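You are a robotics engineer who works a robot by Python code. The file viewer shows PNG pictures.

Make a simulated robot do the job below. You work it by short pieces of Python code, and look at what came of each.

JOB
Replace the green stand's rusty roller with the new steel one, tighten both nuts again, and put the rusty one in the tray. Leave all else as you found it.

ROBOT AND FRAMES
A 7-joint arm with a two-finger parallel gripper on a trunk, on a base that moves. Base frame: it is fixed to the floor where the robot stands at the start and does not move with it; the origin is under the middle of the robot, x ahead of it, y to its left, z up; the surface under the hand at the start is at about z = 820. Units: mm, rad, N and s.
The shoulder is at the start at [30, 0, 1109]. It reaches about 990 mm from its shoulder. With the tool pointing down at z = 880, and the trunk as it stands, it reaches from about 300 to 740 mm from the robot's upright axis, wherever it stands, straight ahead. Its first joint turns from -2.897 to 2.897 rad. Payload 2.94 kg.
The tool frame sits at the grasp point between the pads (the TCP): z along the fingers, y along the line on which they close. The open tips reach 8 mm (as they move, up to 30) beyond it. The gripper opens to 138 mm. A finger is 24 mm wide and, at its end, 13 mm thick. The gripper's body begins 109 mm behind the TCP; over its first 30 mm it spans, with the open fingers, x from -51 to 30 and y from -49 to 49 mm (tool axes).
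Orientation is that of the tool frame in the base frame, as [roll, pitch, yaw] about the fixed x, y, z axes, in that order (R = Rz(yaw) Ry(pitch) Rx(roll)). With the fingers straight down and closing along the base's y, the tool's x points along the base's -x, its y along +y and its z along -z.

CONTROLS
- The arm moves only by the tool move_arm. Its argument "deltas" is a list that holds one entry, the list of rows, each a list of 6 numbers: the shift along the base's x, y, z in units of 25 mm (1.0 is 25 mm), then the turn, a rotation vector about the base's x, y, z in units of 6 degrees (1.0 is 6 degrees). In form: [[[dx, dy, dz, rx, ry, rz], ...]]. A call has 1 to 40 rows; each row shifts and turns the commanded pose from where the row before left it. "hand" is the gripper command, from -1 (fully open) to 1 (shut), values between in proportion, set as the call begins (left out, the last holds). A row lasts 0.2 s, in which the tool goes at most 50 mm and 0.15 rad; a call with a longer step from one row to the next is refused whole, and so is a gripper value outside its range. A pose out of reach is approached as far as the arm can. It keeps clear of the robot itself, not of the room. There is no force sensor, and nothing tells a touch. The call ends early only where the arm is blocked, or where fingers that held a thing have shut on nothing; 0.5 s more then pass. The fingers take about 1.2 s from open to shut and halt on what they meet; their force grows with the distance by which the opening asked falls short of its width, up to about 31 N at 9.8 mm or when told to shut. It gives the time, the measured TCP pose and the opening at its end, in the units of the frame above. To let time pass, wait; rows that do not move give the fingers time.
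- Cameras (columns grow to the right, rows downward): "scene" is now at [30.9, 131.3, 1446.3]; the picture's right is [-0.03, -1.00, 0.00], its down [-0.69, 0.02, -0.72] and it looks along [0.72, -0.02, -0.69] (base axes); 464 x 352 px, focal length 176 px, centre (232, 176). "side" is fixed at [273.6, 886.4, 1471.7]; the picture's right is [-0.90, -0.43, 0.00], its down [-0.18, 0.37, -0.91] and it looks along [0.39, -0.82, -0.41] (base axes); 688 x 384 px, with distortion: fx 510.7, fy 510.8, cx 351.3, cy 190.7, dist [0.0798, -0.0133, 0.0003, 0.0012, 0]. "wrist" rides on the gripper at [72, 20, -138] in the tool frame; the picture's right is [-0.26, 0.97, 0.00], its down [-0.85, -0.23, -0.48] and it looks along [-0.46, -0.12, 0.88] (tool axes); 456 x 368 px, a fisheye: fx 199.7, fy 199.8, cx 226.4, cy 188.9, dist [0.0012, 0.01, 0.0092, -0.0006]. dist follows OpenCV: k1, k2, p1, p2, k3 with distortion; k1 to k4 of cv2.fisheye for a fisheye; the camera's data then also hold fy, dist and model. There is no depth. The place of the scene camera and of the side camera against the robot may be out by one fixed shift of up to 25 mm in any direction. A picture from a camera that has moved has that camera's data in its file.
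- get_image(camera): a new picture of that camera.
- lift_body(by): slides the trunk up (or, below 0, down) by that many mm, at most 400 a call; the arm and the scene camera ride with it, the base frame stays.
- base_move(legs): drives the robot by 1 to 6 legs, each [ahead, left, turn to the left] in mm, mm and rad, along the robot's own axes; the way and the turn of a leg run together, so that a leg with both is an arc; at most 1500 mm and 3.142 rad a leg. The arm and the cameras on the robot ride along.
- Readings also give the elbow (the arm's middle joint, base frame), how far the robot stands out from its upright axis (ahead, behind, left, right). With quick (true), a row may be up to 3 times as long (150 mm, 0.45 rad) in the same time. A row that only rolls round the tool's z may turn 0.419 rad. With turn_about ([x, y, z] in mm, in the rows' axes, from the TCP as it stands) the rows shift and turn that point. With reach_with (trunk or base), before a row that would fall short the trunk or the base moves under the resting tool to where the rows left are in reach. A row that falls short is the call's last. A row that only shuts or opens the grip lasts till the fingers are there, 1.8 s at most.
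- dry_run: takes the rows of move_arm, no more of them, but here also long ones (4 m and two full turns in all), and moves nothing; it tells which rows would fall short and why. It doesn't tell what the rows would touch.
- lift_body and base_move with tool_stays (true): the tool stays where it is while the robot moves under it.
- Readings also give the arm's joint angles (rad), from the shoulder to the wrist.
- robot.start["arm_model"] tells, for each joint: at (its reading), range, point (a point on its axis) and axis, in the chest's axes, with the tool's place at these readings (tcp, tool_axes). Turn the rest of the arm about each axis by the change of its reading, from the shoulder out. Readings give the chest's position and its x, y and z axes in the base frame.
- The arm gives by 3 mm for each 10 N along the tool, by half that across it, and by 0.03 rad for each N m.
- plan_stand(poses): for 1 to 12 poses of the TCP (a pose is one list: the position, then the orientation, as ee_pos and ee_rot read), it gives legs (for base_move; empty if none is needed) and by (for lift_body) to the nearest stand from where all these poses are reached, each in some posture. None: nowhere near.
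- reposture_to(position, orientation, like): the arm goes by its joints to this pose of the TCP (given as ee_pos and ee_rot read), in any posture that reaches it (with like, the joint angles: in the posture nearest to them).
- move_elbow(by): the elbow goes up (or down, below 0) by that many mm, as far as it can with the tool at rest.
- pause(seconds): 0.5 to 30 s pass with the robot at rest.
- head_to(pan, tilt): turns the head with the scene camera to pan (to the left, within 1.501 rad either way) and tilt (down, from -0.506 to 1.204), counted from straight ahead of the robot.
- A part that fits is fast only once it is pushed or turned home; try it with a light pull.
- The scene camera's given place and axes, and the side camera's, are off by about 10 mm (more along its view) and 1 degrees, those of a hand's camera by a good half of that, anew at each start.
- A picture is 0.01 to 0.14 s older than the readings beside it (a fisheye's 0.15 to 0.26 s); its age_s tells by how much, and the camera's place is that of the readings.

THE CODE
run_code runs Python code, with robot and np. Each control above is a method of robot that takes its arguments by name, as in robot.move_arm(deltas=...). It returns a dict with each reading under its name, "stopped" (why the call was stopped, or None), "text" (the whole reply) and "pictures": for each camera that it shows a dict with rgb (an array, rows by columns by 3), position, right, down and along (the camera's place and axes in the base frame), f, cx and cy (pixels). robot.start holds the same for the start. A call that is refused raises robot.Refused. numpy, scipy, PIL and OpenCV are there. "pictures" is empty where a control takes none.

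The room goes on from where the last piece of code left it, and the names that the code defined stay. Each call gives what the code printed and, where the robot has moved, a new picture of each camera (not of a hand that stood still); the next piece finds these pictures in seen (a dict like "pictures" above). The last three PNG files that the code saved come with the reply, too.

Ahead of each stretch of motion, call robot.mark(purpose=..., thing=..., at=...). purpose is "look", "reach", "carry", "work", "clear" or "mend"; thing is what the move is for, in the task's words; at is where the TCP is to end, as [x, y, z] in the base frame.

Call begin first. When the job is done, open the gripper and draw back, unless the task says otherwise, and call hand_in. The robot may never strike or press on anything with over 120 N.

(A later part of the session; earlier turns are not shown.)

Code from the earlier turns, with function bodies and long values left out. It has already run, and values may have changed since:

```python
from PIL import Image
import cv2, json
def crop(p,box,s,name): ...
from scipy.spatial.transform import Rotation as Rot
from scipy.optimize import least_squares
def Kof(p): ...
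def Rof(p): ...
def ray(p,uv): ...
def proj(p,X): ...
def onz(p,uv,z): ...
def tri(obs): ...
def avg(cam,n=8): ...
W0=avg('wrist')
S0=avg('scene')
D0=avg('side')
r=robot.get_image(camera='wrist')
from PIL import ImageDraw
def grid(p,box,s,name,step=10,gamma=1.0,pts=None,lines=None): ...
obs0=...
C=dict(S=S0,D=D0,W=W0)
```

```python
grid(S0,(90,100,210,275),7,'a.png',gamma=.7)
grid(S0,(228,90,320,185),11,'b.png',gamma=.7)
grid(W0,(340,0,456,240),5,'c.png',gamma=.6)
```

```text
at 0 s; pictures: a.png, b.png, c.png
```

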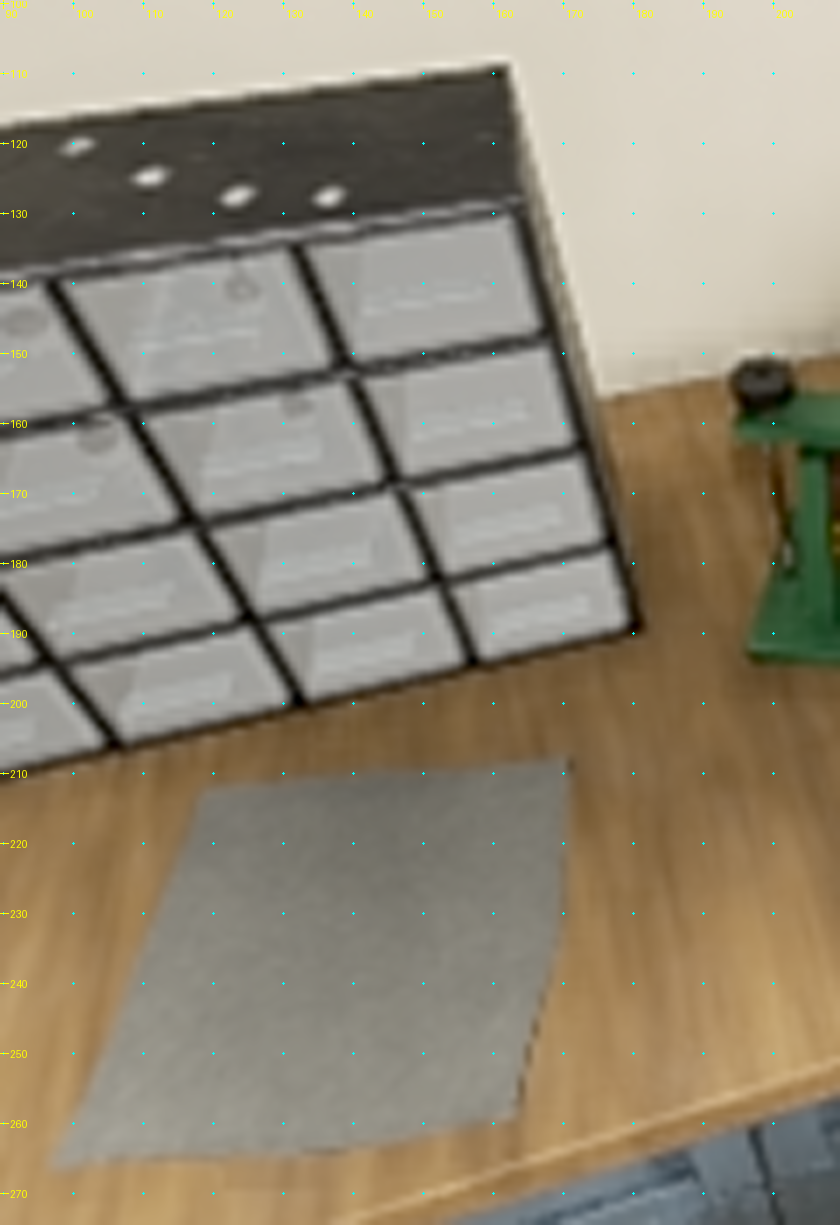

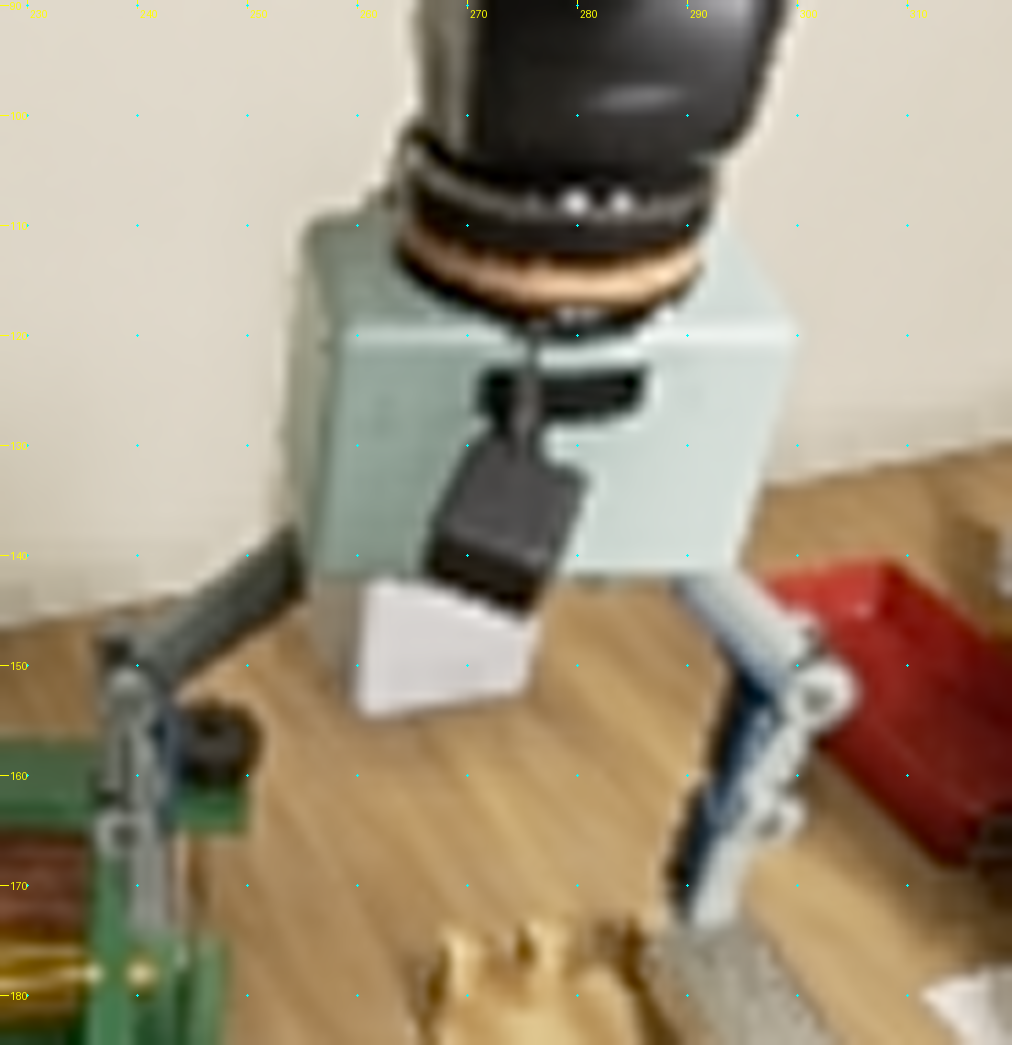

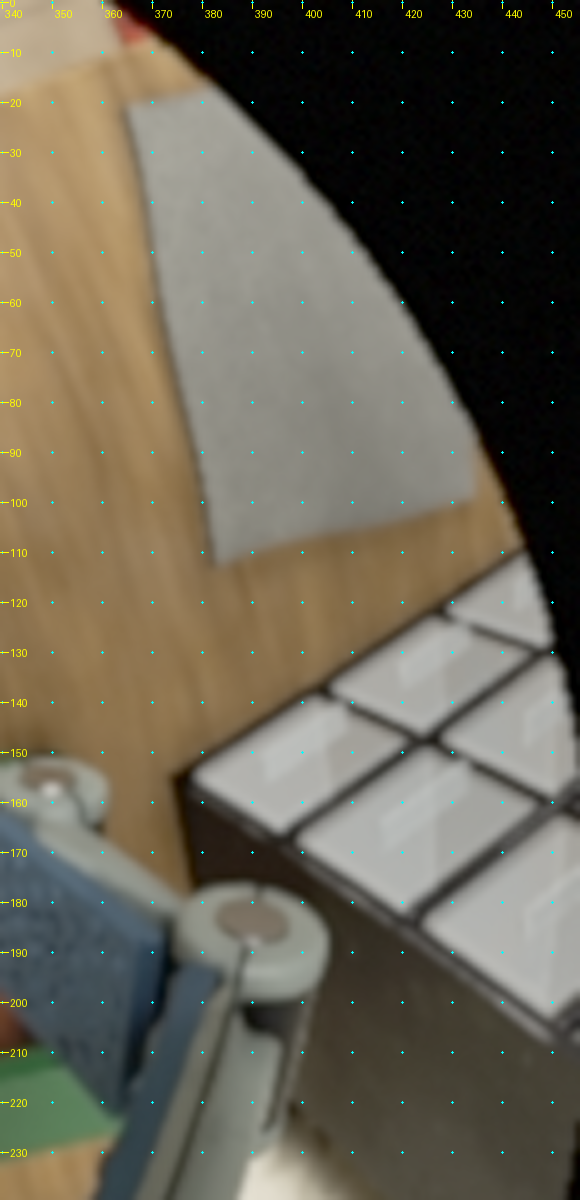

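```python
print(r.keys()); print(W0['position'],W0['along'])
def pose(r): return np.array(r['ee_pos'],float),Rot.from_euler('xyz',r['ee_rot']).as_matrix()
p0,R0=pose(robot.start)
print(R0.T@(W0['position']-p0)); print(np.round(R0.T@Rof(W0),4).tolist())
obs0.update({
'dot1':dict(S=(136.5,127.5),D=(294,256.8)),
'dot2':dict(S=(123.5,127.4),D=(274.5,273.5)),
'dot3':dict(S=(110.9,124.7),D=(236.6,290.5)),
'dot4':dict(S=(100.5,120.3),D=(182.1,308.0)),
'cabTF':dict(S=(164.2,128.2),D=(328.7,228)),
'cabTB':dict(S=(162.2,108.7),D=(220,219.2)),
'cabBF':dict(S=(181.6,189.8),W=(374,154.7)),
'clothA':dict(S=(171.0,207.9),W=(382.5,112.8)),
'clothB':dict(S=(163.3,259.2),W=(364.8,20.3)),
'clothC':dict(S=(118.2,212.3),W=(434.3,99)),
'cradFL':dict(S=(277.0,206.3),D=(457.8,278.3),W=(190.3,151.5)),
'post1':dict(S=(281,198),D=(456,261),W=(183,165.4)),
'post2':dict(S=(289.3,196.8),D=(457.6,253),W=(167.2,173)),
'post3':dict(S=(300.2,195.2),D=(459.7,243.5),W=(148,183.5)),
'canFL':dict(S=(260.3,154.6),W=(241.5,266.5)),
'canFR':dict(S=(275.3,152.4),W=(213.8,274.3)),
'cardFL':dict(S=(328.8,198.6),W=(109.3,195.4)),
'trayTFL':dict(S=(316,163),D=(397.8,204.3),W=(141,260)),
'trayTFR':dict(S=(331.5,158.5),D=(400.3,191),W=(124,272)),
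'trayTBR':dict(S=(308,140.3),D=(335.3,186.8)),
'trayTBL':dict(D=(329.5,200),W=(184,294)),
})
toolobs0=[([12,69,8],'W',(311.3,144.2)),([-12,69,8],'W',(312.8,171)),([12,-69,8],'W',(147.8,187.7)),([-12,-69,8],'W',(158,208.3)),
([12,-69,8],'D',(486.6,194.2)),([-12,-69,8],'D',(475.3,191.8)),([12,69,8],'S',(242.5,174.8)),([12,-69,8],'S',(290.3,173.6))]
for X,c,uv in toolobs0: print(c,X,proj(C[c],p0+R0@np.array(X))-uv)
def corr(p,x):
    q=dict(p); R=Rof(p); U,_,Vt=np.linalg.svd(R); R=U@Vt
    q['position']=p['position']+R@x[:3]; R2=R@Rot.from_rotvec(x[3:6]).as_matrix()
    q['right'],q['down'],q['along']=R2.T
    return q
names=list(obs0)
X0=np.array([tri([(C[c],np.array(uv)) for c,uv in obs0[k].items()])[0] for k in names])
ontable=['cabBF','clothA','clothB','clothC','canFL','canFR','cardFL']
def res(x):
    cs={c:corr(C[c],x[6*i:6*i+6]) for i,c in enumerate('SDW')}; X=x[18:].reshape(-1,3); o=[]
    for i,k in enumerate(names):
        for c,uv in obs0[k].items(): o+=list((proj(cs[c],X[i])-uv)/0.6)
        if k in ontable: o.append((X[i][2]-821)/3)
    for Xt,c,uv in toolobs0: o+=list((proj(cs[c],p0+R0@np.array(Xt))-uv)/(1.5 if c=='W' else .8))
    o+=list(x[0:3]/15)+list(x[3:6]/.015)+list(x[6:9]/15)+list(x[9:12]/.015)+list(x[12:15]/4)+list(x[15:18]/.008)
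    return np.array(o)
s=least_squares(res,np.r_[np.zeros(18),X0.ravel()],loss='soft_l1',x_scale='jac')
print(s.cost,np.abs(s.fun).max()); 
for i in range(3): print(s.x[6*i:6*i+3],np.degrees(s.x[6*i+3:6*i+6]))
xS,xD,xW=s.x[:6],s.x[6:12],s.x[12:18]
PT=dict(zip(names,s.x[18:].reshape(-1,3)))
for k in PT: print(k,PT[k])
```

```text
dict_keys(['stopped', 'text', 'taken', 'pictures'])
[ 359.2   40.8 1189.5] [ 0.46 -0.13 -0.88]
[  73.93   18.96 -136.98]
[[-0.264, -0.8495, -0.4567], [0.9646, -0.232, -0.1261], [0.0011, -0.4739, 0.8806]]
W [12, 69, 8] [-4.06 10.11]
W [-12, 69, 8] [-3.17  9.34]
W [12, -69, 8] [1.03 6.11]
W [-12, -69, 8] [1.83 7.15]
D [12, -69, 8] [2.08 4.15]
D [-12, -69, 8] [0.96 4.3 ]
S [12, 69, 8] [-1.85  6.77]
S [12, -69, 8] [-6.54  6.88]
18.183903864458443 3.5851271591040286
[-1.68 19.99 36.58] [-0.26 -0.34 -0.29]
[ 3.56  8.1  -2.06] [-0.24 -0.05 -0.96]
[-1.33  6.21  5.85] [-0.19  0.17  0.5 ]
nutR [581.32  62.75 990.33]
nutL [599.88 249.99 992.89]
baseFR [515.15  55.68 830.48]
baseFL [537.43 273.03 834.1 ]
baseBR [649.81  40.67 820.73]
barFR [562.79  49.24 967.81]
barFL [587.6  266.36 968.97]
dot1 [ 566.76  426.71 1122.82]
dot2 [ 567.76  468.54 1122.87]
dot3 [ 585.77  516.45 1123.68]
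dot4 [ 617.72  566.32 1123.49]
cabTF [ 565.08  338.18 1120.76]
cabTB [ 716.85  383.99 1119.36]
cabBF [565.32 341.9  820.55]
clothA [468.89 367.46 820.84]
clothB [269.43 348.68 821.09]
clothC [451.69 569.28 820.9 ]
cradFL [459.13 -56.74 830.82]
post1 [470.34 -68.61 865.45]
post2 [ 475.71 -102.24  865.62]
post3 [ 484.26 -148.72  864.09]
canFL [811.4  -40.25 820.94]
canFR [ 825.95 -126.89  821.01]
cardFL [ 499.77 -287.94  821.26]
trayTFL [ 690.02 -290.    854.92]
trayTFR [ 715.44 -369.48  860.69]
trayTBR [ 899.01 -323.7   850.39]
trayTBL [ 875.06 -242.47  847.89]
at 0 s; pictures: none, as the robot has not moved
```

```python
RD=np.diag([-1.,1,-1])
def Rz(d): return Rot.from_euler('z',d,degrees=True).as_matrix()
class St: pass
st=St(); st.p=np.array([432.,21.3,1052.4]); st.yaw=0.; st.r=robot.start; LOG=[]
def hcmd(mm): return float(np.clip(1-mm/69.,-1,1))
def yawof(R):
    M=R@RD; return np.degrees(np.arctan2(M[1,0]-M[0,1],M[0,0]+M[1,1]))
def show(r):
    p,R=pose(r); e=Rot.from_matrix(R@(Rz(st.yaw)@RD).T).as_rotvec(degrees=True)
    print('t%.1f'%r['time'],'cmd',st.p,'yaw %.1f'%st.yaw,'| err',p-st.p,'rot',e,'open',r['opening'],'j7',r['joint angles'][6],'STOP '+str(r['stopped']) if r['stopped'] else '')
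def mkrows(wps,v=30,w=8.,ease=True):
    # wps: list of [x,y,z,yaw]; v mm/row ; w deg/row
    Q=np.array([list(st.p)+[st.yaw]]+[list(q) for q in wps],float)
    d=np.diff(Q,axis=0); T=np.maximum(np.linalg.norm(d[:,:3],axis=1)/v,np.abs(d[:,3])/w); S=np.r_[0,np.cumsum(T)]
    tot=S[-1]
    if ease and tot>1.5:
        n=int(np.ceil(tot-1))+2; wts=np.ones(n); wts[0]=wts[-1]=.5
    else: n=max(1,int(np.ceil(tot))); wts=np.ones(n)
    s=np.r_[0,np.cumsum(wts)]/wts.sum()*tot
    Pq=np.array([np.interp(s,S,Q[:,i]) for i in range(4)]).T; D=np.diff(Pq,axis=0)
    return [[a[0]/25,a[1]/25,a[2]/25,0,0,a[3]/6] for a in D.tolist()],Q[-1]
def go(wps,mm=None,v=30,w=8.,ease=True,quiet=False):
    if np.ndim(wps[0])==0: wps=[wps]
    rows,end=mkrows(wps,v,w,ease); kw={} if mm is None else dict(hand=hcmd(mm))
    r=robot.move_arm(deltas=[rows],**kw); st.p=end[:3].copy(); st.yaw=float(end[3]); st.r=r
    LOG.append((st.p.copy(),st.yaw,{k:v for k,v in r.items() if k!='pictures'}))
    if not quiet or r['stopped']: show(r)
    if r['stopped']: print(r['text'])
    return r
def grip(mm):
    r=robot.move_arm(deltas=[[[0]*6]],hand=hcmd(mm)); st.r=r; LOG.append((st.p.copy(),st.yaw,{k:v for k,v in r.items() if k!='pictures'})); show(r); return r
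V={}
def snap(name,n=6):
    V[name]=dict(W=avg('wrist',n),S=avg('scene',2),D=avg('side',2),r={k:v for k,v in st.r.items() if k!='pictures'},p=st.p.copy(),yaw=st.yaw); return V[name]
V['0']=dict(W=W0,S=S0,D=D0,r=robot.start,p=st.p.copy(),yaw=0.)
robot.mark(purpose='reach',thing='right nut',at=[581,63,1002])
r=go([520,55,1075,-60],mm=64); print(r['text']); snap('1')
r=go([565,61,1070,-115]); snap('2')
for k in '012':
    p,R=pose(V[k]['r']); print(R.T@(V[k]['W']['position']-p), (Rz(V[k]['yaw'])@RD).T@(V[k]['W']['position']-V[k]['p']))
grid(V['1']['W'],(0,0,456,320),3,'a.png',step=20,gamma=.7)
grid(V['2']['W'],(0,0,456,320),3,'b.png',step=20,gamma=.7)
```

```text
t2.3 cmd [ 520.   55. 1075.] yaw -60.0 | err [-0.6 -0.2 -3.3] rot [-0.33  0.11 -0.08] open 63.5 j7 1.152 
time: 2.3
ee_pos: [519.4, 54.8, 1071.7]
ee_rot: [-3.137, 0.004, 2.093]
opening: 63.5
joint angles: [-0.143, 0.346, -0.038, 1.585, 0.01, 1.215, 1.152]
elbow: [182.9, 19.9, 1438.6]
joints allow a turn about the tool's z of: [1.92, -4.887]
trunk travel left (down, up): [-329.0, 125.0]
robot x, y, heading: [-2.0, 0.6, 0.004]
stands out: [576.0, 283.0, 283.0, 283.0]
chest position: [-0.8, -0.7, 1109.4]
chest axes: [[1.0, 0.0, 0.0002], [0.0, 1.0, 0.0001], [-0.0002, -0.0001, 1.0]]
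head pan, tilt: [-0.033, 0.766]
t4.4 cmd [ 565.   61. 1070.] yaw -115.0 | err [-1.8 -1.4 -0.7] rot [-0.14 -0.03  0.09] open 63.5 j7 2.051 
[  73.93   18.96 -136.98] [  72.8   19.5 -137.1]
[  71.9    20.41 -139.78] [  72.56   20.53 -136.1 ]
[  73.84   19.49 -137.32] [  72.11   18.12 -136.5 ]
at 4 s; pictures: scene, wrist, side, a.png, b.png
```

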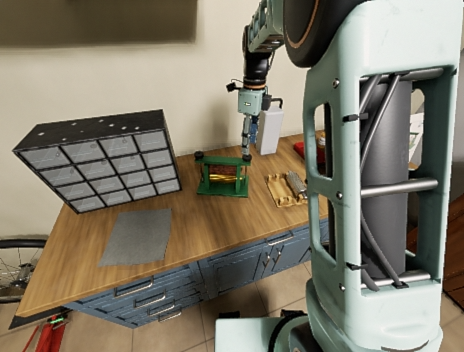

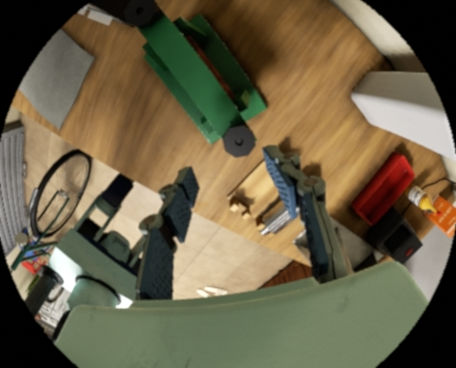

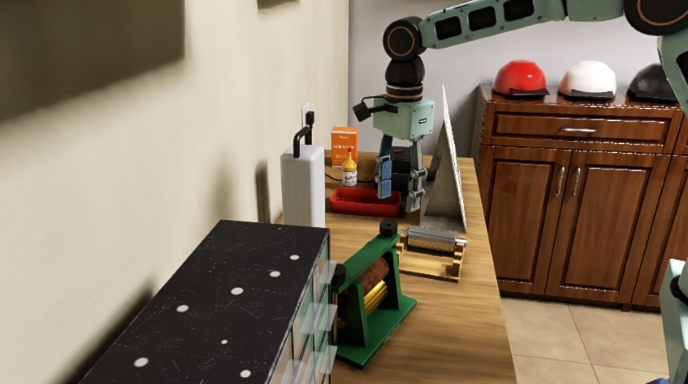

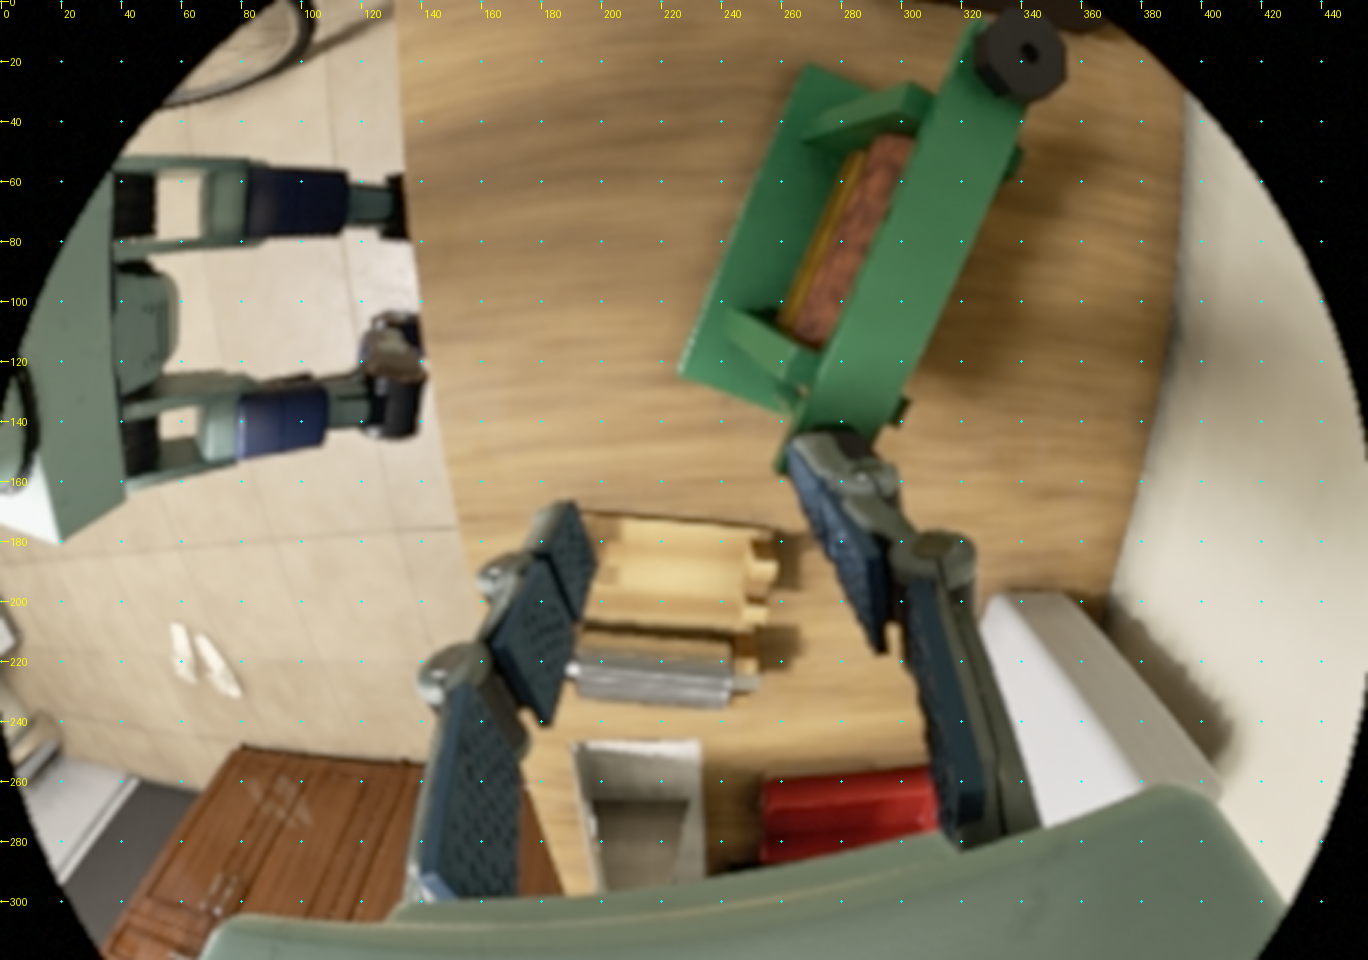

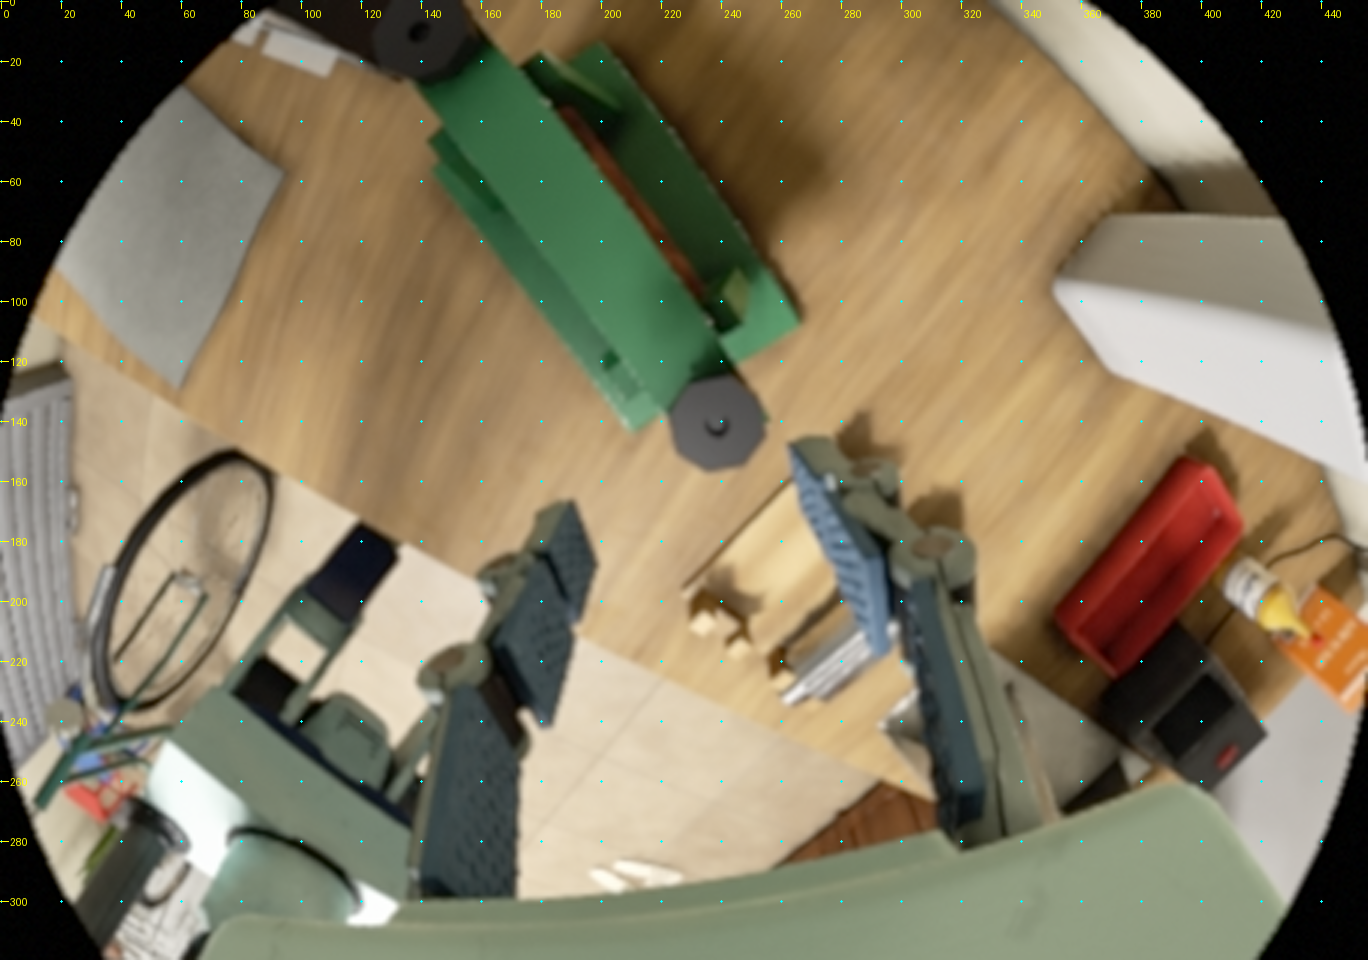

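```python
grid(V['1']['W'],(215,0,365,170),7,'a.png',gamma=.55)
grid(V['2']['W'],(115,0,280,200),6,'b.png',gamma=.55)
grid(V['2']['W'],(215,60,425,245),6,'c.png',gamma=.7)
```

```text
at 4 s; pictures: a.png, b.png, c.png
```

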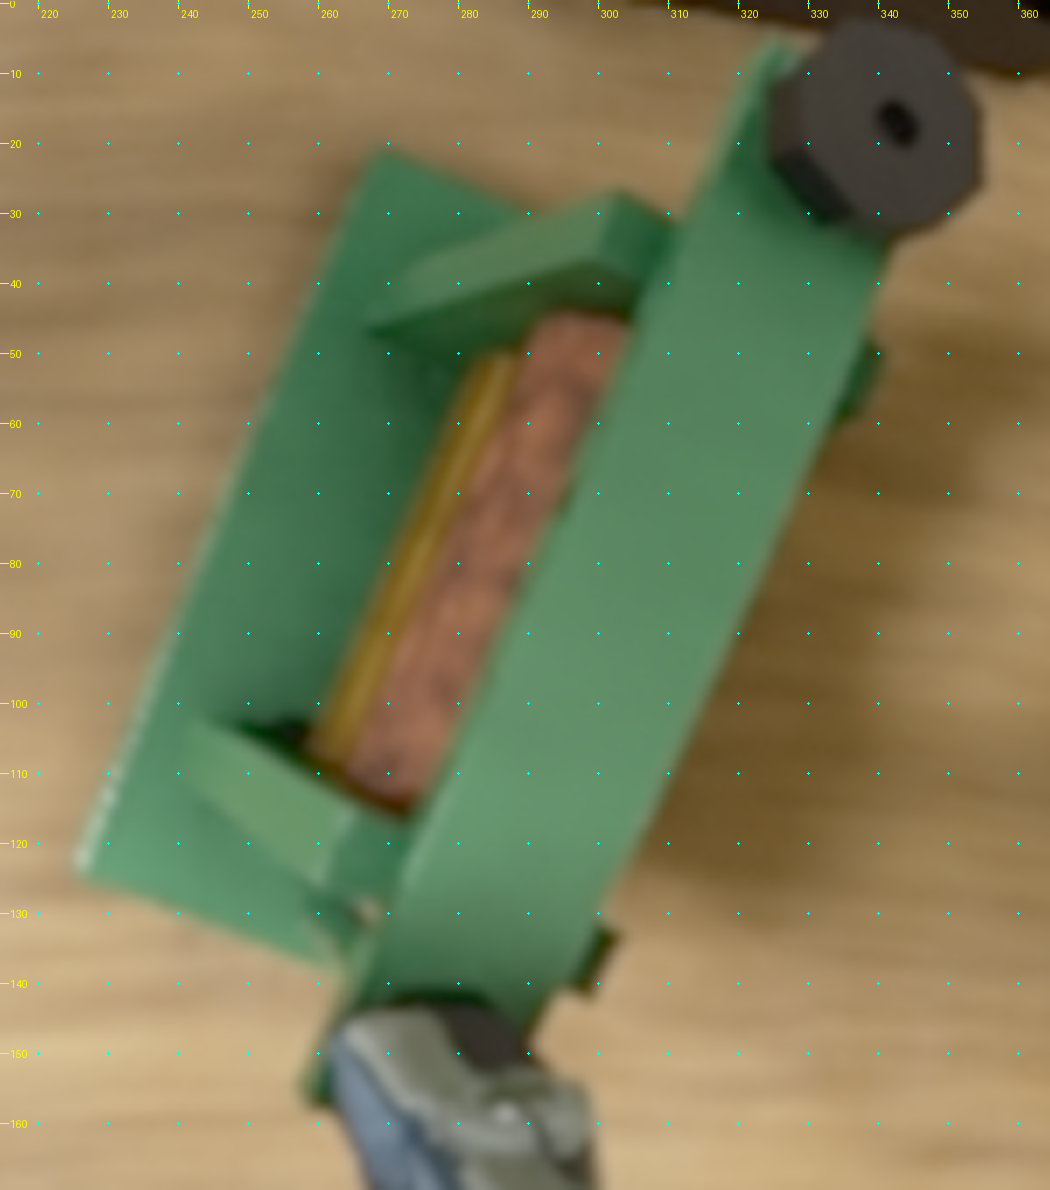

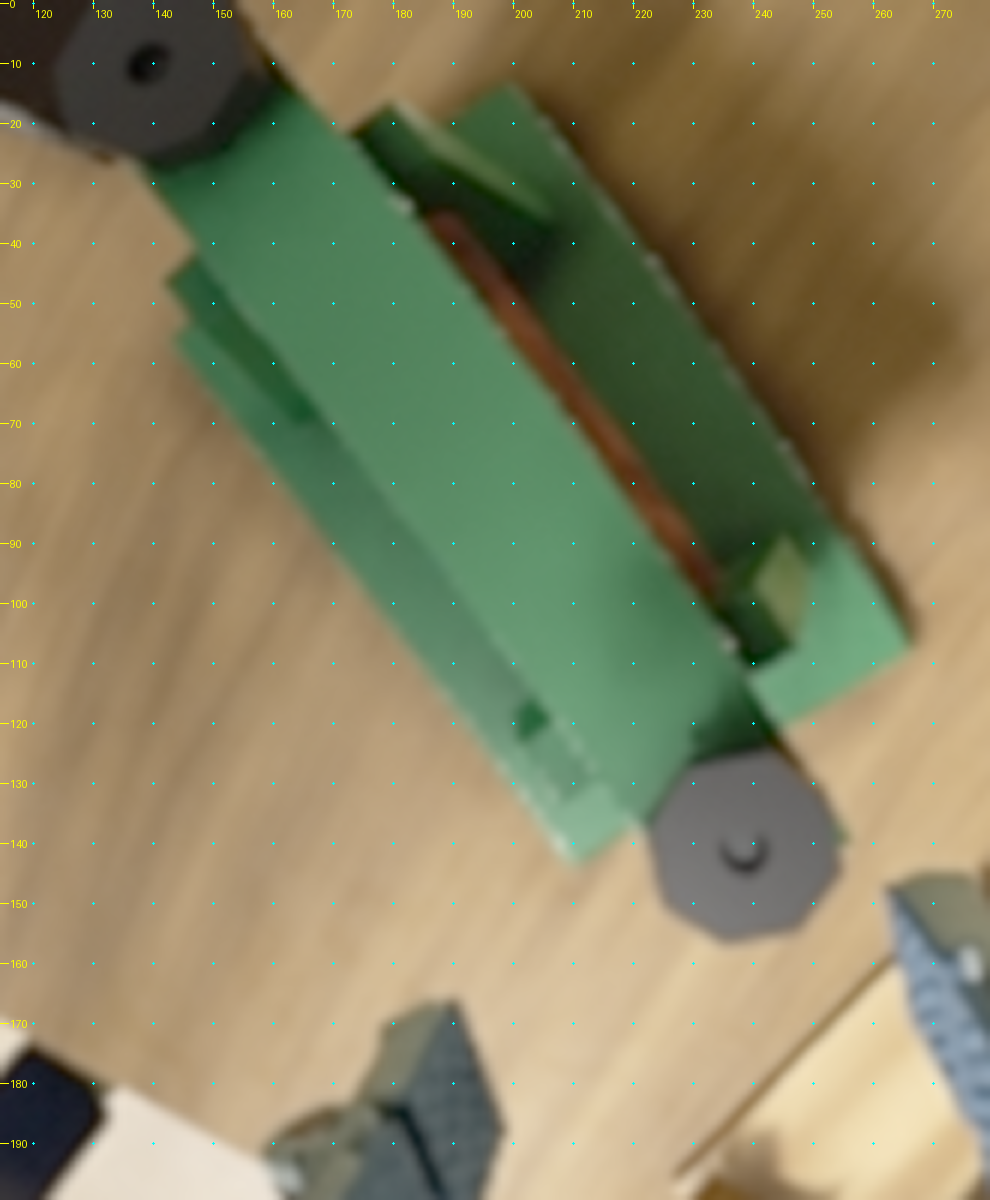

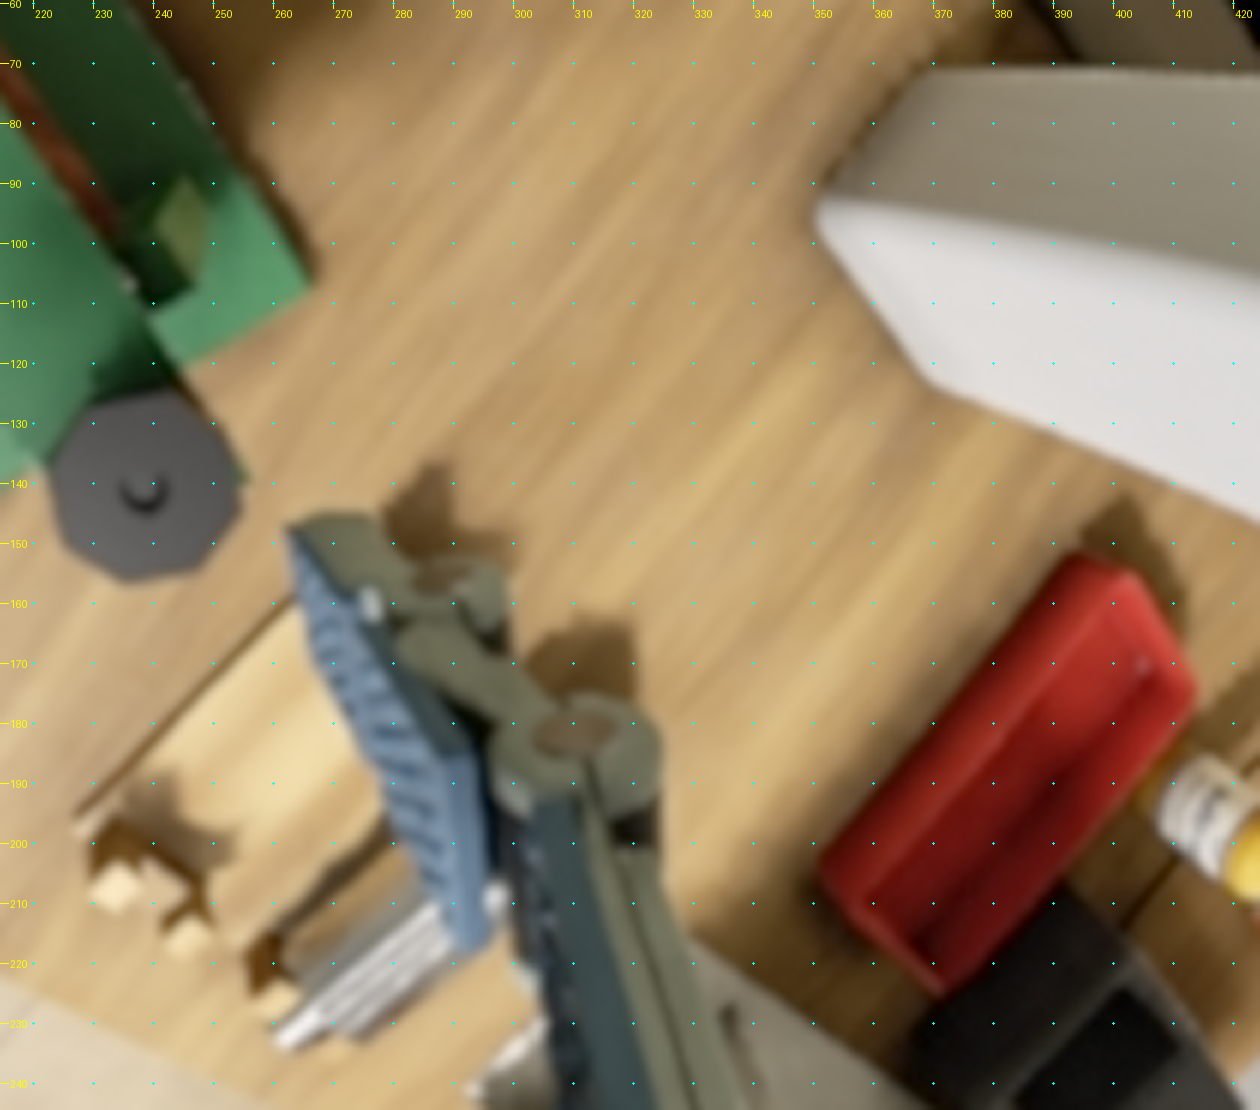

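```python
AM=robot.start['arm_model']
def fk(r):
    q=np.array(r['joint angles'])-np.array(AM['at']); R=np.eye(3); t=np.zeros(3)
    for i in range(7):
        a=np.array(AM['axis'][i]);a=a/np.linalg.norm(a); c=np.array(AM['point'][i]); Ri=Rot.from_rotvec(a*q[i]).as_matrix()
        t=t+R@(c-Ri@c); R=R@Ri
    p=R@np.array(AM['tcp'])+t; Rt=R@np.array(AM['tool_axes']).T
    Cc=np.array(r['chest axes']).T
    return np.array(r['chest position'])+Cc@p, Cc@Rt
def orth(R):
    U,_,Vt=np.linalg.svd(R); return U@Vt
for k in '012':
    v=V[k]; pf,Rf=fk(v['r']); pe,Re=pose(v['r']); Rc=Rz(v['yaw'])@RD
    print(k,'fk-cmd',pf-v['p'],Rot.from_matrix(Rf@Rc.T).as_rotvec(degrees=True),'ee-cmd',pe-v['p'],Rot.from_matrix(Re@Rc.T).as_rotvec(degrees=True))
    print('   he',Rf.T@(v['W']['position']-pf),[Rot.from_matrix(M.T@orth(Rof(v['W']))).as_rotvec(degrees=True) for M in (Rf,Re,Rc)])
a=[robot.get_image(camera='wrist')['pictures']['wrist']['position'] for i in range(3)];print(a,st.r['pictures']['wrist']['position'] if st.r['pictures'] else None,seen['wrist']['position'])
for k in '012': print(V[k]['S']['position'],V[k]['S']['along']*100)
```

```text
0 fk-cmd [-0.68 -0.44 -0.2 ] [0.02 0.   0.06] ee-cmd [1.3 0.6 0.2] [-0.02 -0.06  0.09]
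   he [  72.12   20.06 -137.28] [array([-19.76, -26.04, 102.83]), array([-19.72, -25.97, 102.88]), array([-19.78, -26.  , 102.78])]
1 fk-cmd [-1.14 -0.76 -1.65] [-0.21  0.2  -0.05] ee-cmd [-0.6 -0.2 -3.3] [-0.33  0.11 -0.08]
   he [  72.45   21.15 -137.96] [array([-20.04, -25.9 , 102.82]), array([-19.9 , -25.81, 102.8 ]), array([-19.92, -26.23, 102.78])]
2 fk-cmd [-1.68 -1.43  0.25] [-0.17 -0.07  0.01] ee-cmd [-1.8 -1.4 -0.7] [-0.14 -0.03  0.09]
   he [  73.81   19.37 -136.37] [array([-19.99, -25.99, 102.67]), array([-20.01, -25.99, 102.76]), array([-20.2 , -25.96, 102.69])]
[array([ 611.9,  118.7, 1206.5]), array([ 611.9,  118.7, 1206.5]), array([ 611.9,  118.7, 1206.5])] None [ 611.9  118.7 1206.5]
[  30.9  131.3 1446.3] [ 71.97  -2.38 -69.38]
[  30.7  131.2 1446.3] [ 71.99  -2.38 -69.37]
[  30.7  131.3 1446.3] [ 71.99  -2.38 -69.37]
at 4 s; pictures: none, as the robot has not moved
```

```python
HEp=np.array([72.3,20.0,-137.6]); HER=Rot.from_rotvec([-19.92,-25.97,102.78],degrees=True).as_matrix()
def fused(r,W=None):
    pf,Rf=fk(r); pe,Re=pose(r); Rs=[orth(Rf),Re]
    if W is not None: Rs.append(orth(Rof(W))@HER.T)
    R=Rot.from_matrix(Rs).mean().as_matrix(); ps=[pf,pe]
    if W is not None: ps.append(W['position']-R@HEp)
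    return np.mean(ps,0),R
def wcam(W,p,R,x):
    q=dict(W); q['position']=p+R@(HEp+x[:3]); M=R@HER@Rot.from_rotvec(x[3:6]).as_matrix(); q['right'],q['down'],q['along']=M.T; return q
OBS={k:{(c if c!='W' else '0'):uv for c,uv in o.items()} for k,o in obs0.items()}
def add(view,**kw):
    for k,uv in kw.items(): OBS.setdefault(k,{})[view]=uv
add('1',nutL=(342.8,17.2),baseFL=(269.0,20.3),baseFR=(225.3,124.6),barFL=(326,5.3),barFR=(261.5,158))
add('2',nutL=(139.3,10.1),nutR=(238.4,140.7),baseFR=(210.3,143.8),baseBR=(266.6,107),baseBL=(199.8,13.2),cradFL=(226.3,196.8),post1=(233.6,207.3),post2=(245.8,215.6),post3=(260.3,226.3),
    trayTFL=(357.3,211),trayTFR=(371.3,225.8),trayTBL=(403.3,154.8),trayTBR=(414.5,174),clothA=(94.6,57.2),clothB=(59,129.5))
for k in ['canFL','canFR']: OBS.pop(k)
# fingertip corners: (view, cam, sx, sy, uv)
TIP=[('0',c,np.sign(X[0]),np.sign(X[1]),uv) for X,c,uv in toolobs0]+[('2','W',1,1,(261.7,147.3)),('2','W',1,-1,(190.6,166)),('2','W',-1,-1,(198.8,187.8))]
def BA(verbose=True):
    global xS,xD,xW,PT,VP,TZ
    names=list(OBS); views=sorted({v for o in OBS.values() for v in o if v not in 'SD'}|{t[0] for t in TIP})
    F={v:fused(V[v]['r'],V[v]['W']) for v in views}; tv=sorted({round(V[t[0]]['r']['opening']) for t in TIP})
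    def cams(x):
        cs=dict(S=corr(S0,x[:6]),D=corr(D0,x[6:12])); T={}
        for i,v in enumerate(views):
            e=x[18+6*i:24+6*i]; T[v]=(F[v][0]+e[:3],Rot.from_rotvec(e[3:]).as_matrix()@F[v][1]); cs[v]=wcam(V[v]['W'],*T[v],x[12:18])
        return cs,T
    n0=18+6*len(views); n1=n0+len(tv)+1
    x=np.r_[xS,xD,xW,np.zeros(6*len(views)),[8 if t>130 else 25 for t in tv],12]
    cs,_=cams(x)
    x=np.r_[x,np.ravel([PT[k] if k in PT else tri([(cs[c],np.array(uv)) for c,uv in OBS[k].items()])[0] for k in names])]
    by={c:([i for i,k in enumerate(names) if c in OBS[k]],np.array([OBS[k][c] for k in names if c in OBS[k]])) for c in cs}
    def res(x,lab=None):
        cs,T=cams(x); X=x[n1:].reshape(-1,3); o=[]
        for c,(ii,uv) in by.items():
            if not ii: continue
            e=(proj(cs[c],X[ii]).reshape(-1,2)-uv); o+=list(e.ravel()/0.5)
            if lab is not None: lab+=[(c,names[i],a) for i,a in zip(ii,e)]
        for i,k in enumerate(names):
            if k in ontable: o.append((X[i][2]-820.5)/3)
        for v,c,sx,sy,uv in TIP:
            op=V[v]['r']['opening']; Xt=np.array([sx*x[n1-1],sy*op/2,x[n0+tv.index(round(op))]])
            e=proj(cs[v if c=='W' else c],T[v][0]+T[v][1]@Xt)-uv; o+=list(e/0.8)
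            if lab is not None: lab.append((v+c,'tip%d%d'%(sx,sy),e))
        o+=list(x[0:3]/20)+list(x[3:6]/.015)+list(x[6:9]/20)+list(x[9:12]/.015)+list(x[12:15]/5)+list(x[15:18]/.008)
        o+=list((x[18:n0].reshape(-1,6)/[.5,.5,.5,.0015,.0015,.0015]).ravel())+[(x[n1-1]-11.5)/1]+[(x[n0+tv.index(138)]-8)/1.5]
        return np.array(o)
    s=least_squares(res,x,loss='soft_l1',x_scale='jac',max_nfev=60); x=s.x
    xS,xD,xW=x[:6],x[6:12],x[12:18]; PT=dict(zip(names,x[n1:].reshape(-1,3))); cs,VP=cams(x); TZ=dict(zip(tv,x[n0:n1-1]))
    sd=np.sqrt(np.diag(np.linalg.pinv(s.jac.T@s.jac,rcond=1e-15)))
    if verbose:
        print('cost',s.cost,'xW',xW[:3],np.degrees(xW[3:]),'sd',sd[12:15],np.degrees(sd[15:18]),'tips',TZ,x[n1-1])
        for i,v in enumerate(views): print(v,x[18+6*i:21+6*i],np.degrees(x[21+6*i:24+6*i]))
        lab=[];res(x,lab); print([(a,b,np.round(e,1).tolist()) for a,b,e in lab if np.abs(e).max()>1.1])
        for i,k in enumerate(names): print(k,PT[k],sd[n1+3*i:n1+3*i+3])
    return cs
xW=np.r_[HER@xW[:3],xW[3:]]
CS=BA()
```

```text
cost 32.64280997377108 xW [-5.81 -3.53  3.73] [-0.34 -0.27  0.29] sd [0.59 0.6  1.59] [0.12 0.14 0.17] tips {64: np.float64(28.555220704859263), 138: np.float64(8.269294171102368)} 11.394836110091347
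0 [ 0.02 -0.   -0.04] [ 0.01 -0.02  0.01]
1 [-0.36  0.03 -0.26] [ 0.    0.03 -0.01]
2 [ 0.32 -0.03  0.23] [-0. -0. -0.]
[('S', 'trayTFR', [-1.3, -0.2]), ('D', 'barFR', [-1.3, -0.1]), ('D', 'trayTFR', [-0.1, -1.3]), ('0', 'trayTFR', [-1.0, -2.0])]
nutR [579.67  61.55 989.73] [0.76 0.67 1.61]
nutL [599.98 246.93 989.35] [1.07 1.27 1.74]
baseFR [514.32  52.92 829.84] [0.76 0.76 2.08]
baseFL [538.41 268.68 830.12] [1.34 1.48 2.26]
baseBR [642.33  39.01 827.96] [1.49 1.07 3.19]
barFR [563.98  47.56 965.69] [1.39 0.77 1.92]
barFL [585.79 264.85 966.57] [1.29 1.45 1.87]
dot1 [ 566.49  424.63 1117.29] [2.25 2.37 2.4 ]
dot2 [ 567.66  466.32 1116.89] [2.38 2.5  2.51]
dot3 [ 585.86  514.08 1117.23] [2.6  2.69 2.66]
dot4 [ 618.02  563.8  1116.61] [2.93 2.9  2.87]
cabTF [ 564.47  336.42 1116.21] [2.02 2.16 2.24]
cabTB [ 716.28  381.74 1114.86] [2.83 2.52 2.53]
cabBF [562.83 336.73 820.4 ] [2.36 2.58 2.57]
clothA [465.97 360.14 822.23] [1.53 2.14 2.13]
clothB [269.37 342.56 821.49] [1.85 2.08 1.96]
clothC [449.61 560.14 820.33] [2.48 3.89 2.43]
cradFL [459.15 -59.24 829.54] [0.99 1.14 2.59]
post1 [469.5  -70.34 865.68] [0.88 1.14 2.09]
post2 [ 475.1  -104.04  865.68] [0.97 1.32 2.19]
post3 [ 482.54 -148.99  866.14] [1.23 1.86 2.44]
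cardFL [ 500.12 -291.58  821.27] [2.33 3.51 2.92]
trayTFL [ 690.12 -293.07  856.75] [2.5  3.59 3.29]
trayTFR [ 711.24 -368.26  867.29] [3.03 6.7  4.89]
trayTBR [ 896.51 -326.62  854.37] [4.71 6.04 4.75]
trayTBL [ 872.09 -243.1   851.88] [3.49 3.49 3.45]
baseBL [  726198.03  1711026.76 -4557883.24] [0. 0. 0.]
at 4 s; pictures: none, as the robot has not moved
```

```python
OBS.pop('baseBL'); PT.pop('baseBL')
def rect(p,c,half,s,e1=(0,-1,0),e2=(-1,0,0),gamma=.55):
    # plane view: image right = e1, image down = e2
    hx,hy=half if np.ndim(half) else (half,half)
    a=(np.arange(int(2*hx*s))+.5)/s-hx; b=(np.arange(int(2*hy*s))+.5)/s-hy
    A,B=np.meshgrid(a,b); X=np.array(c,float)+A[...,None]*np.array(e1,float)+B[...,None]*np.array(e2,float)
    uv=proj(p,X.reshape(-1,3)).reshape(A.shape+(2,)).astype(np.float32)
    im=cv2.remap(p.get('fl',p['rgb']).astype(np.float32),uv[...,0],uv[...,1],cv2.INTER_CUBIC)
    return (255*(np.clip(im,0,255)/255)**gamma).astype(np.uint8)
def rectg(p,c,half,s,step=5,**kw):
    im=Image.fromarray(rect(p,c,half,s,**kw)); d=ImageDraw.Draw(im); hx,hy=half if np.ndim(half) else (half,half)
    for a in range(-(int(hx)//step)*step,int(hx)+1,step):
        if a%(2*step)==0: d.text(((a+hx)*s-4,2),str(a),fill=(255,255,0))
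        for b in range(-(int(hy)//step)*step,int(hy)+1,step):
            X,Y=(a+hx)*s,(b+hy)*s; d.ellipse([X-1,Y-1,X+1,Y+1],fill=(255,0,255) if a==0 or b==0 else (0,255,255))
            if a==0 and b%(2*step)==0: d.text((2,Y-5),str(b),fill=(255,255,0))
    return np.array(im)
def save(ims,name): Image.fromarray(np.hstack(ims)).save(name)
vs=np.array([onz(CS['2'],uv,989.6) for uv in [(229.8,126.6),(242.3,123.8),(252,131.5),(255,144),(247.8,154.5),(235.7,156.9),(225,150),(221.8,137.5)]])
c=vs.mean(0); d=vs-c; print(c,np.hypot(d[:,0],d[:,1]),np.degrees(np.arctan2(d[:,1],d[:,0]))%45)
save([rectg(CS['2'],PT['nutR'],28,10),rectg(CS['0'],PT['nutR'],28,10)],'a.png')
save([rectg(CS['1'],PT['nutL'],28,10),rectg(CS['2'],PT['nutL'],28,10)],'b.png')
```

```text
[579.79  61.17 989.6 ] [18.72 19.43 17.86 18.57 19.25 19.28 18.6  18.94] [36.44 39.19 41.47 38.66 38.07 40.48 40.09 38.37]
at 4 s; pictures: a.png, b.png
```

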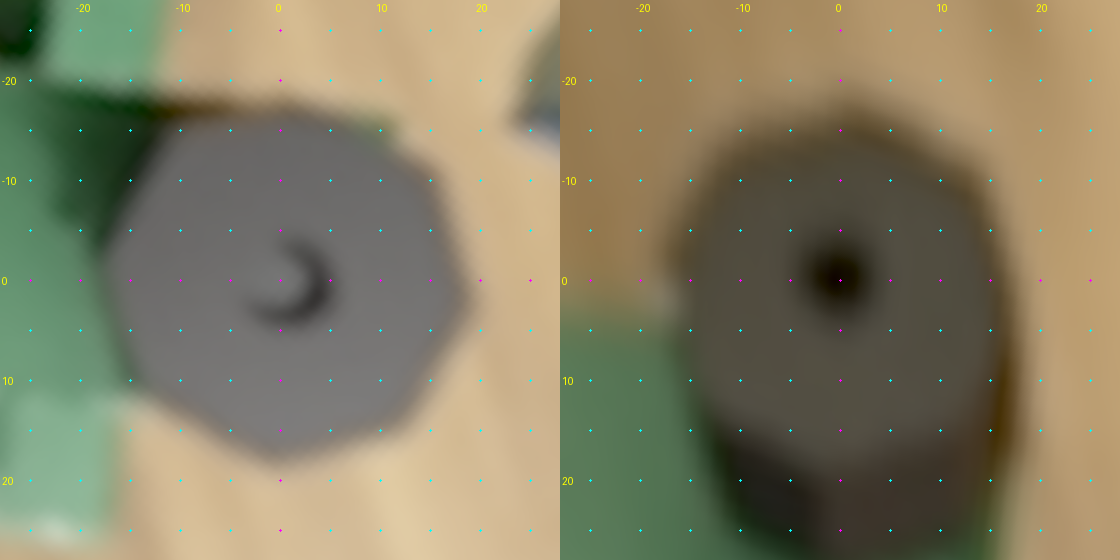

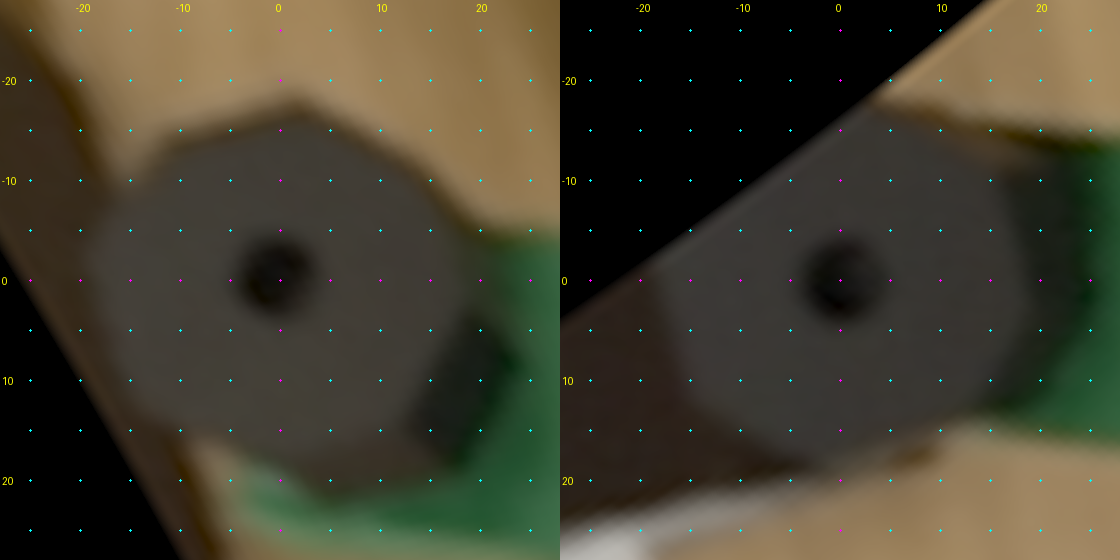

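```python
r=go([580.8,62.2,1033,-163.6],mm=56,w=20); snap('3')
def cam(k):
    return wcam(V[k]['W'],*fused(V[k]['r'],V[k]['W']),xW)
def ferr(k):
    p,R=fused(V[k]['r'],V[k]['W']); print(k,'fused',p,'err',p-V[k]['p'],Rot.from_matrix(R@(Rz(V[k]['yaw'])@RD).T).as_rotvec(degrees=True))
ferr('3'); print(r['text'])
grid(cam('3'),(0,0,456,320),3,'a.png',step=20,gamma=.6,pts=[PT[k] for k in PT])
```

```text
Traceback (most recent call last):
  File "code13", line 2, in <module>
    r=go([580.8,62.2,1033,-163.6],mm=56,w=20); snap('3')
  File "code8", line 26, in go
    r=robot.move_arm(deltas=[rows],**kw); st.p=end[:3].copy(); st.yaw=float(end[3]); st.r=r
Refused: row 2 steps farther than a row can; nothing moved
at 4 s; pictures: scene, wrist, side
```

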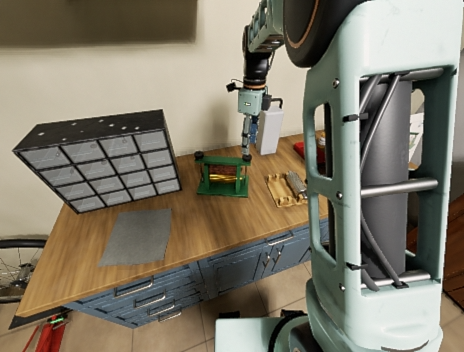

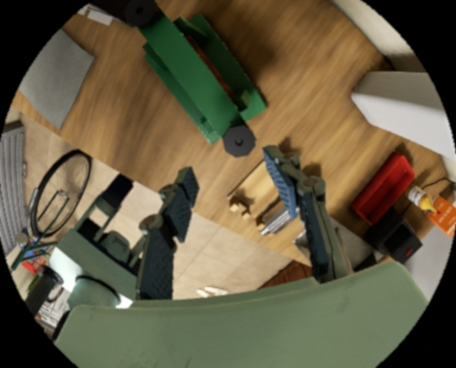

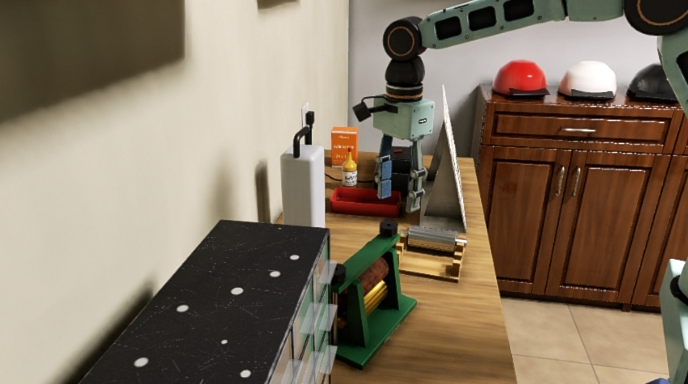

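```python
r=go([580.8,62.2,1033,-163.6],mm=56); snap('3')
def cam(k):
    return wcam(V[k]['W'],*fused(V[k]['r'],V[k]['W']),xW)
def ferr(k):
    p,R=fused(V[k]['r'],V[k]['W']); print(k,'fused',p,'err',p-V[k]['p'],Rot.from_matrix(R@(Rz(V[k]['yaw'])@RD).T).as_rotvec(degrees=True))
ferr('3'); print(r['text'])
grid(cam('3'),(0,0,456,320),3,'a.png',step=20,gamma=.6,pts=[PT[k] for k in PT])
grid(cam('3'),(130,80,300,220),7,'b.png',gamma=.6)
```

```text
t6.5 cmd [ 580.8   62.2 1033. ] yaw -163.6 | err [-0.6 -0.6 -1.7] rot [-0.03 -0.01  0.1 ] open 55.8 j7 2.82 
3 fused [ 579.9    62.03 1032.35] err [-0.9  -0.17 -0.65] [ 0.   -0.01  0.15]
time: 6.5
ee_pos: [580.2, 61.6, 1031.3]
ee_rot: [3.141, 0.0, 0.288]
opening: 55.8
joint angles: [-0.36, 0.567, -0.37, 1.4, 0.209, 1.213, 2.82]
elbow: [240.8, 67.4, 1393.7]
joints allow a turn about the tool's z of: [0.698, -6.283]
trunk travel left (down, up): [-329.0, 125.0]
robot x, y, heading: [-2.0, 0.6, 0.004]
stands out: [678.0, 283.0, 283.0, 283.0]
chest position: [-0.6, -0.7, 1109.4]
chest axes: [[1.0, 0.0, 0.0], [0.0, 1.0, 0.0], [0.0, 0.0, 1.0]]
head pan, tilt: [-0.033, 0.766]
at 6 s; pictures: scene, wrist, side, a.png, b.png
```

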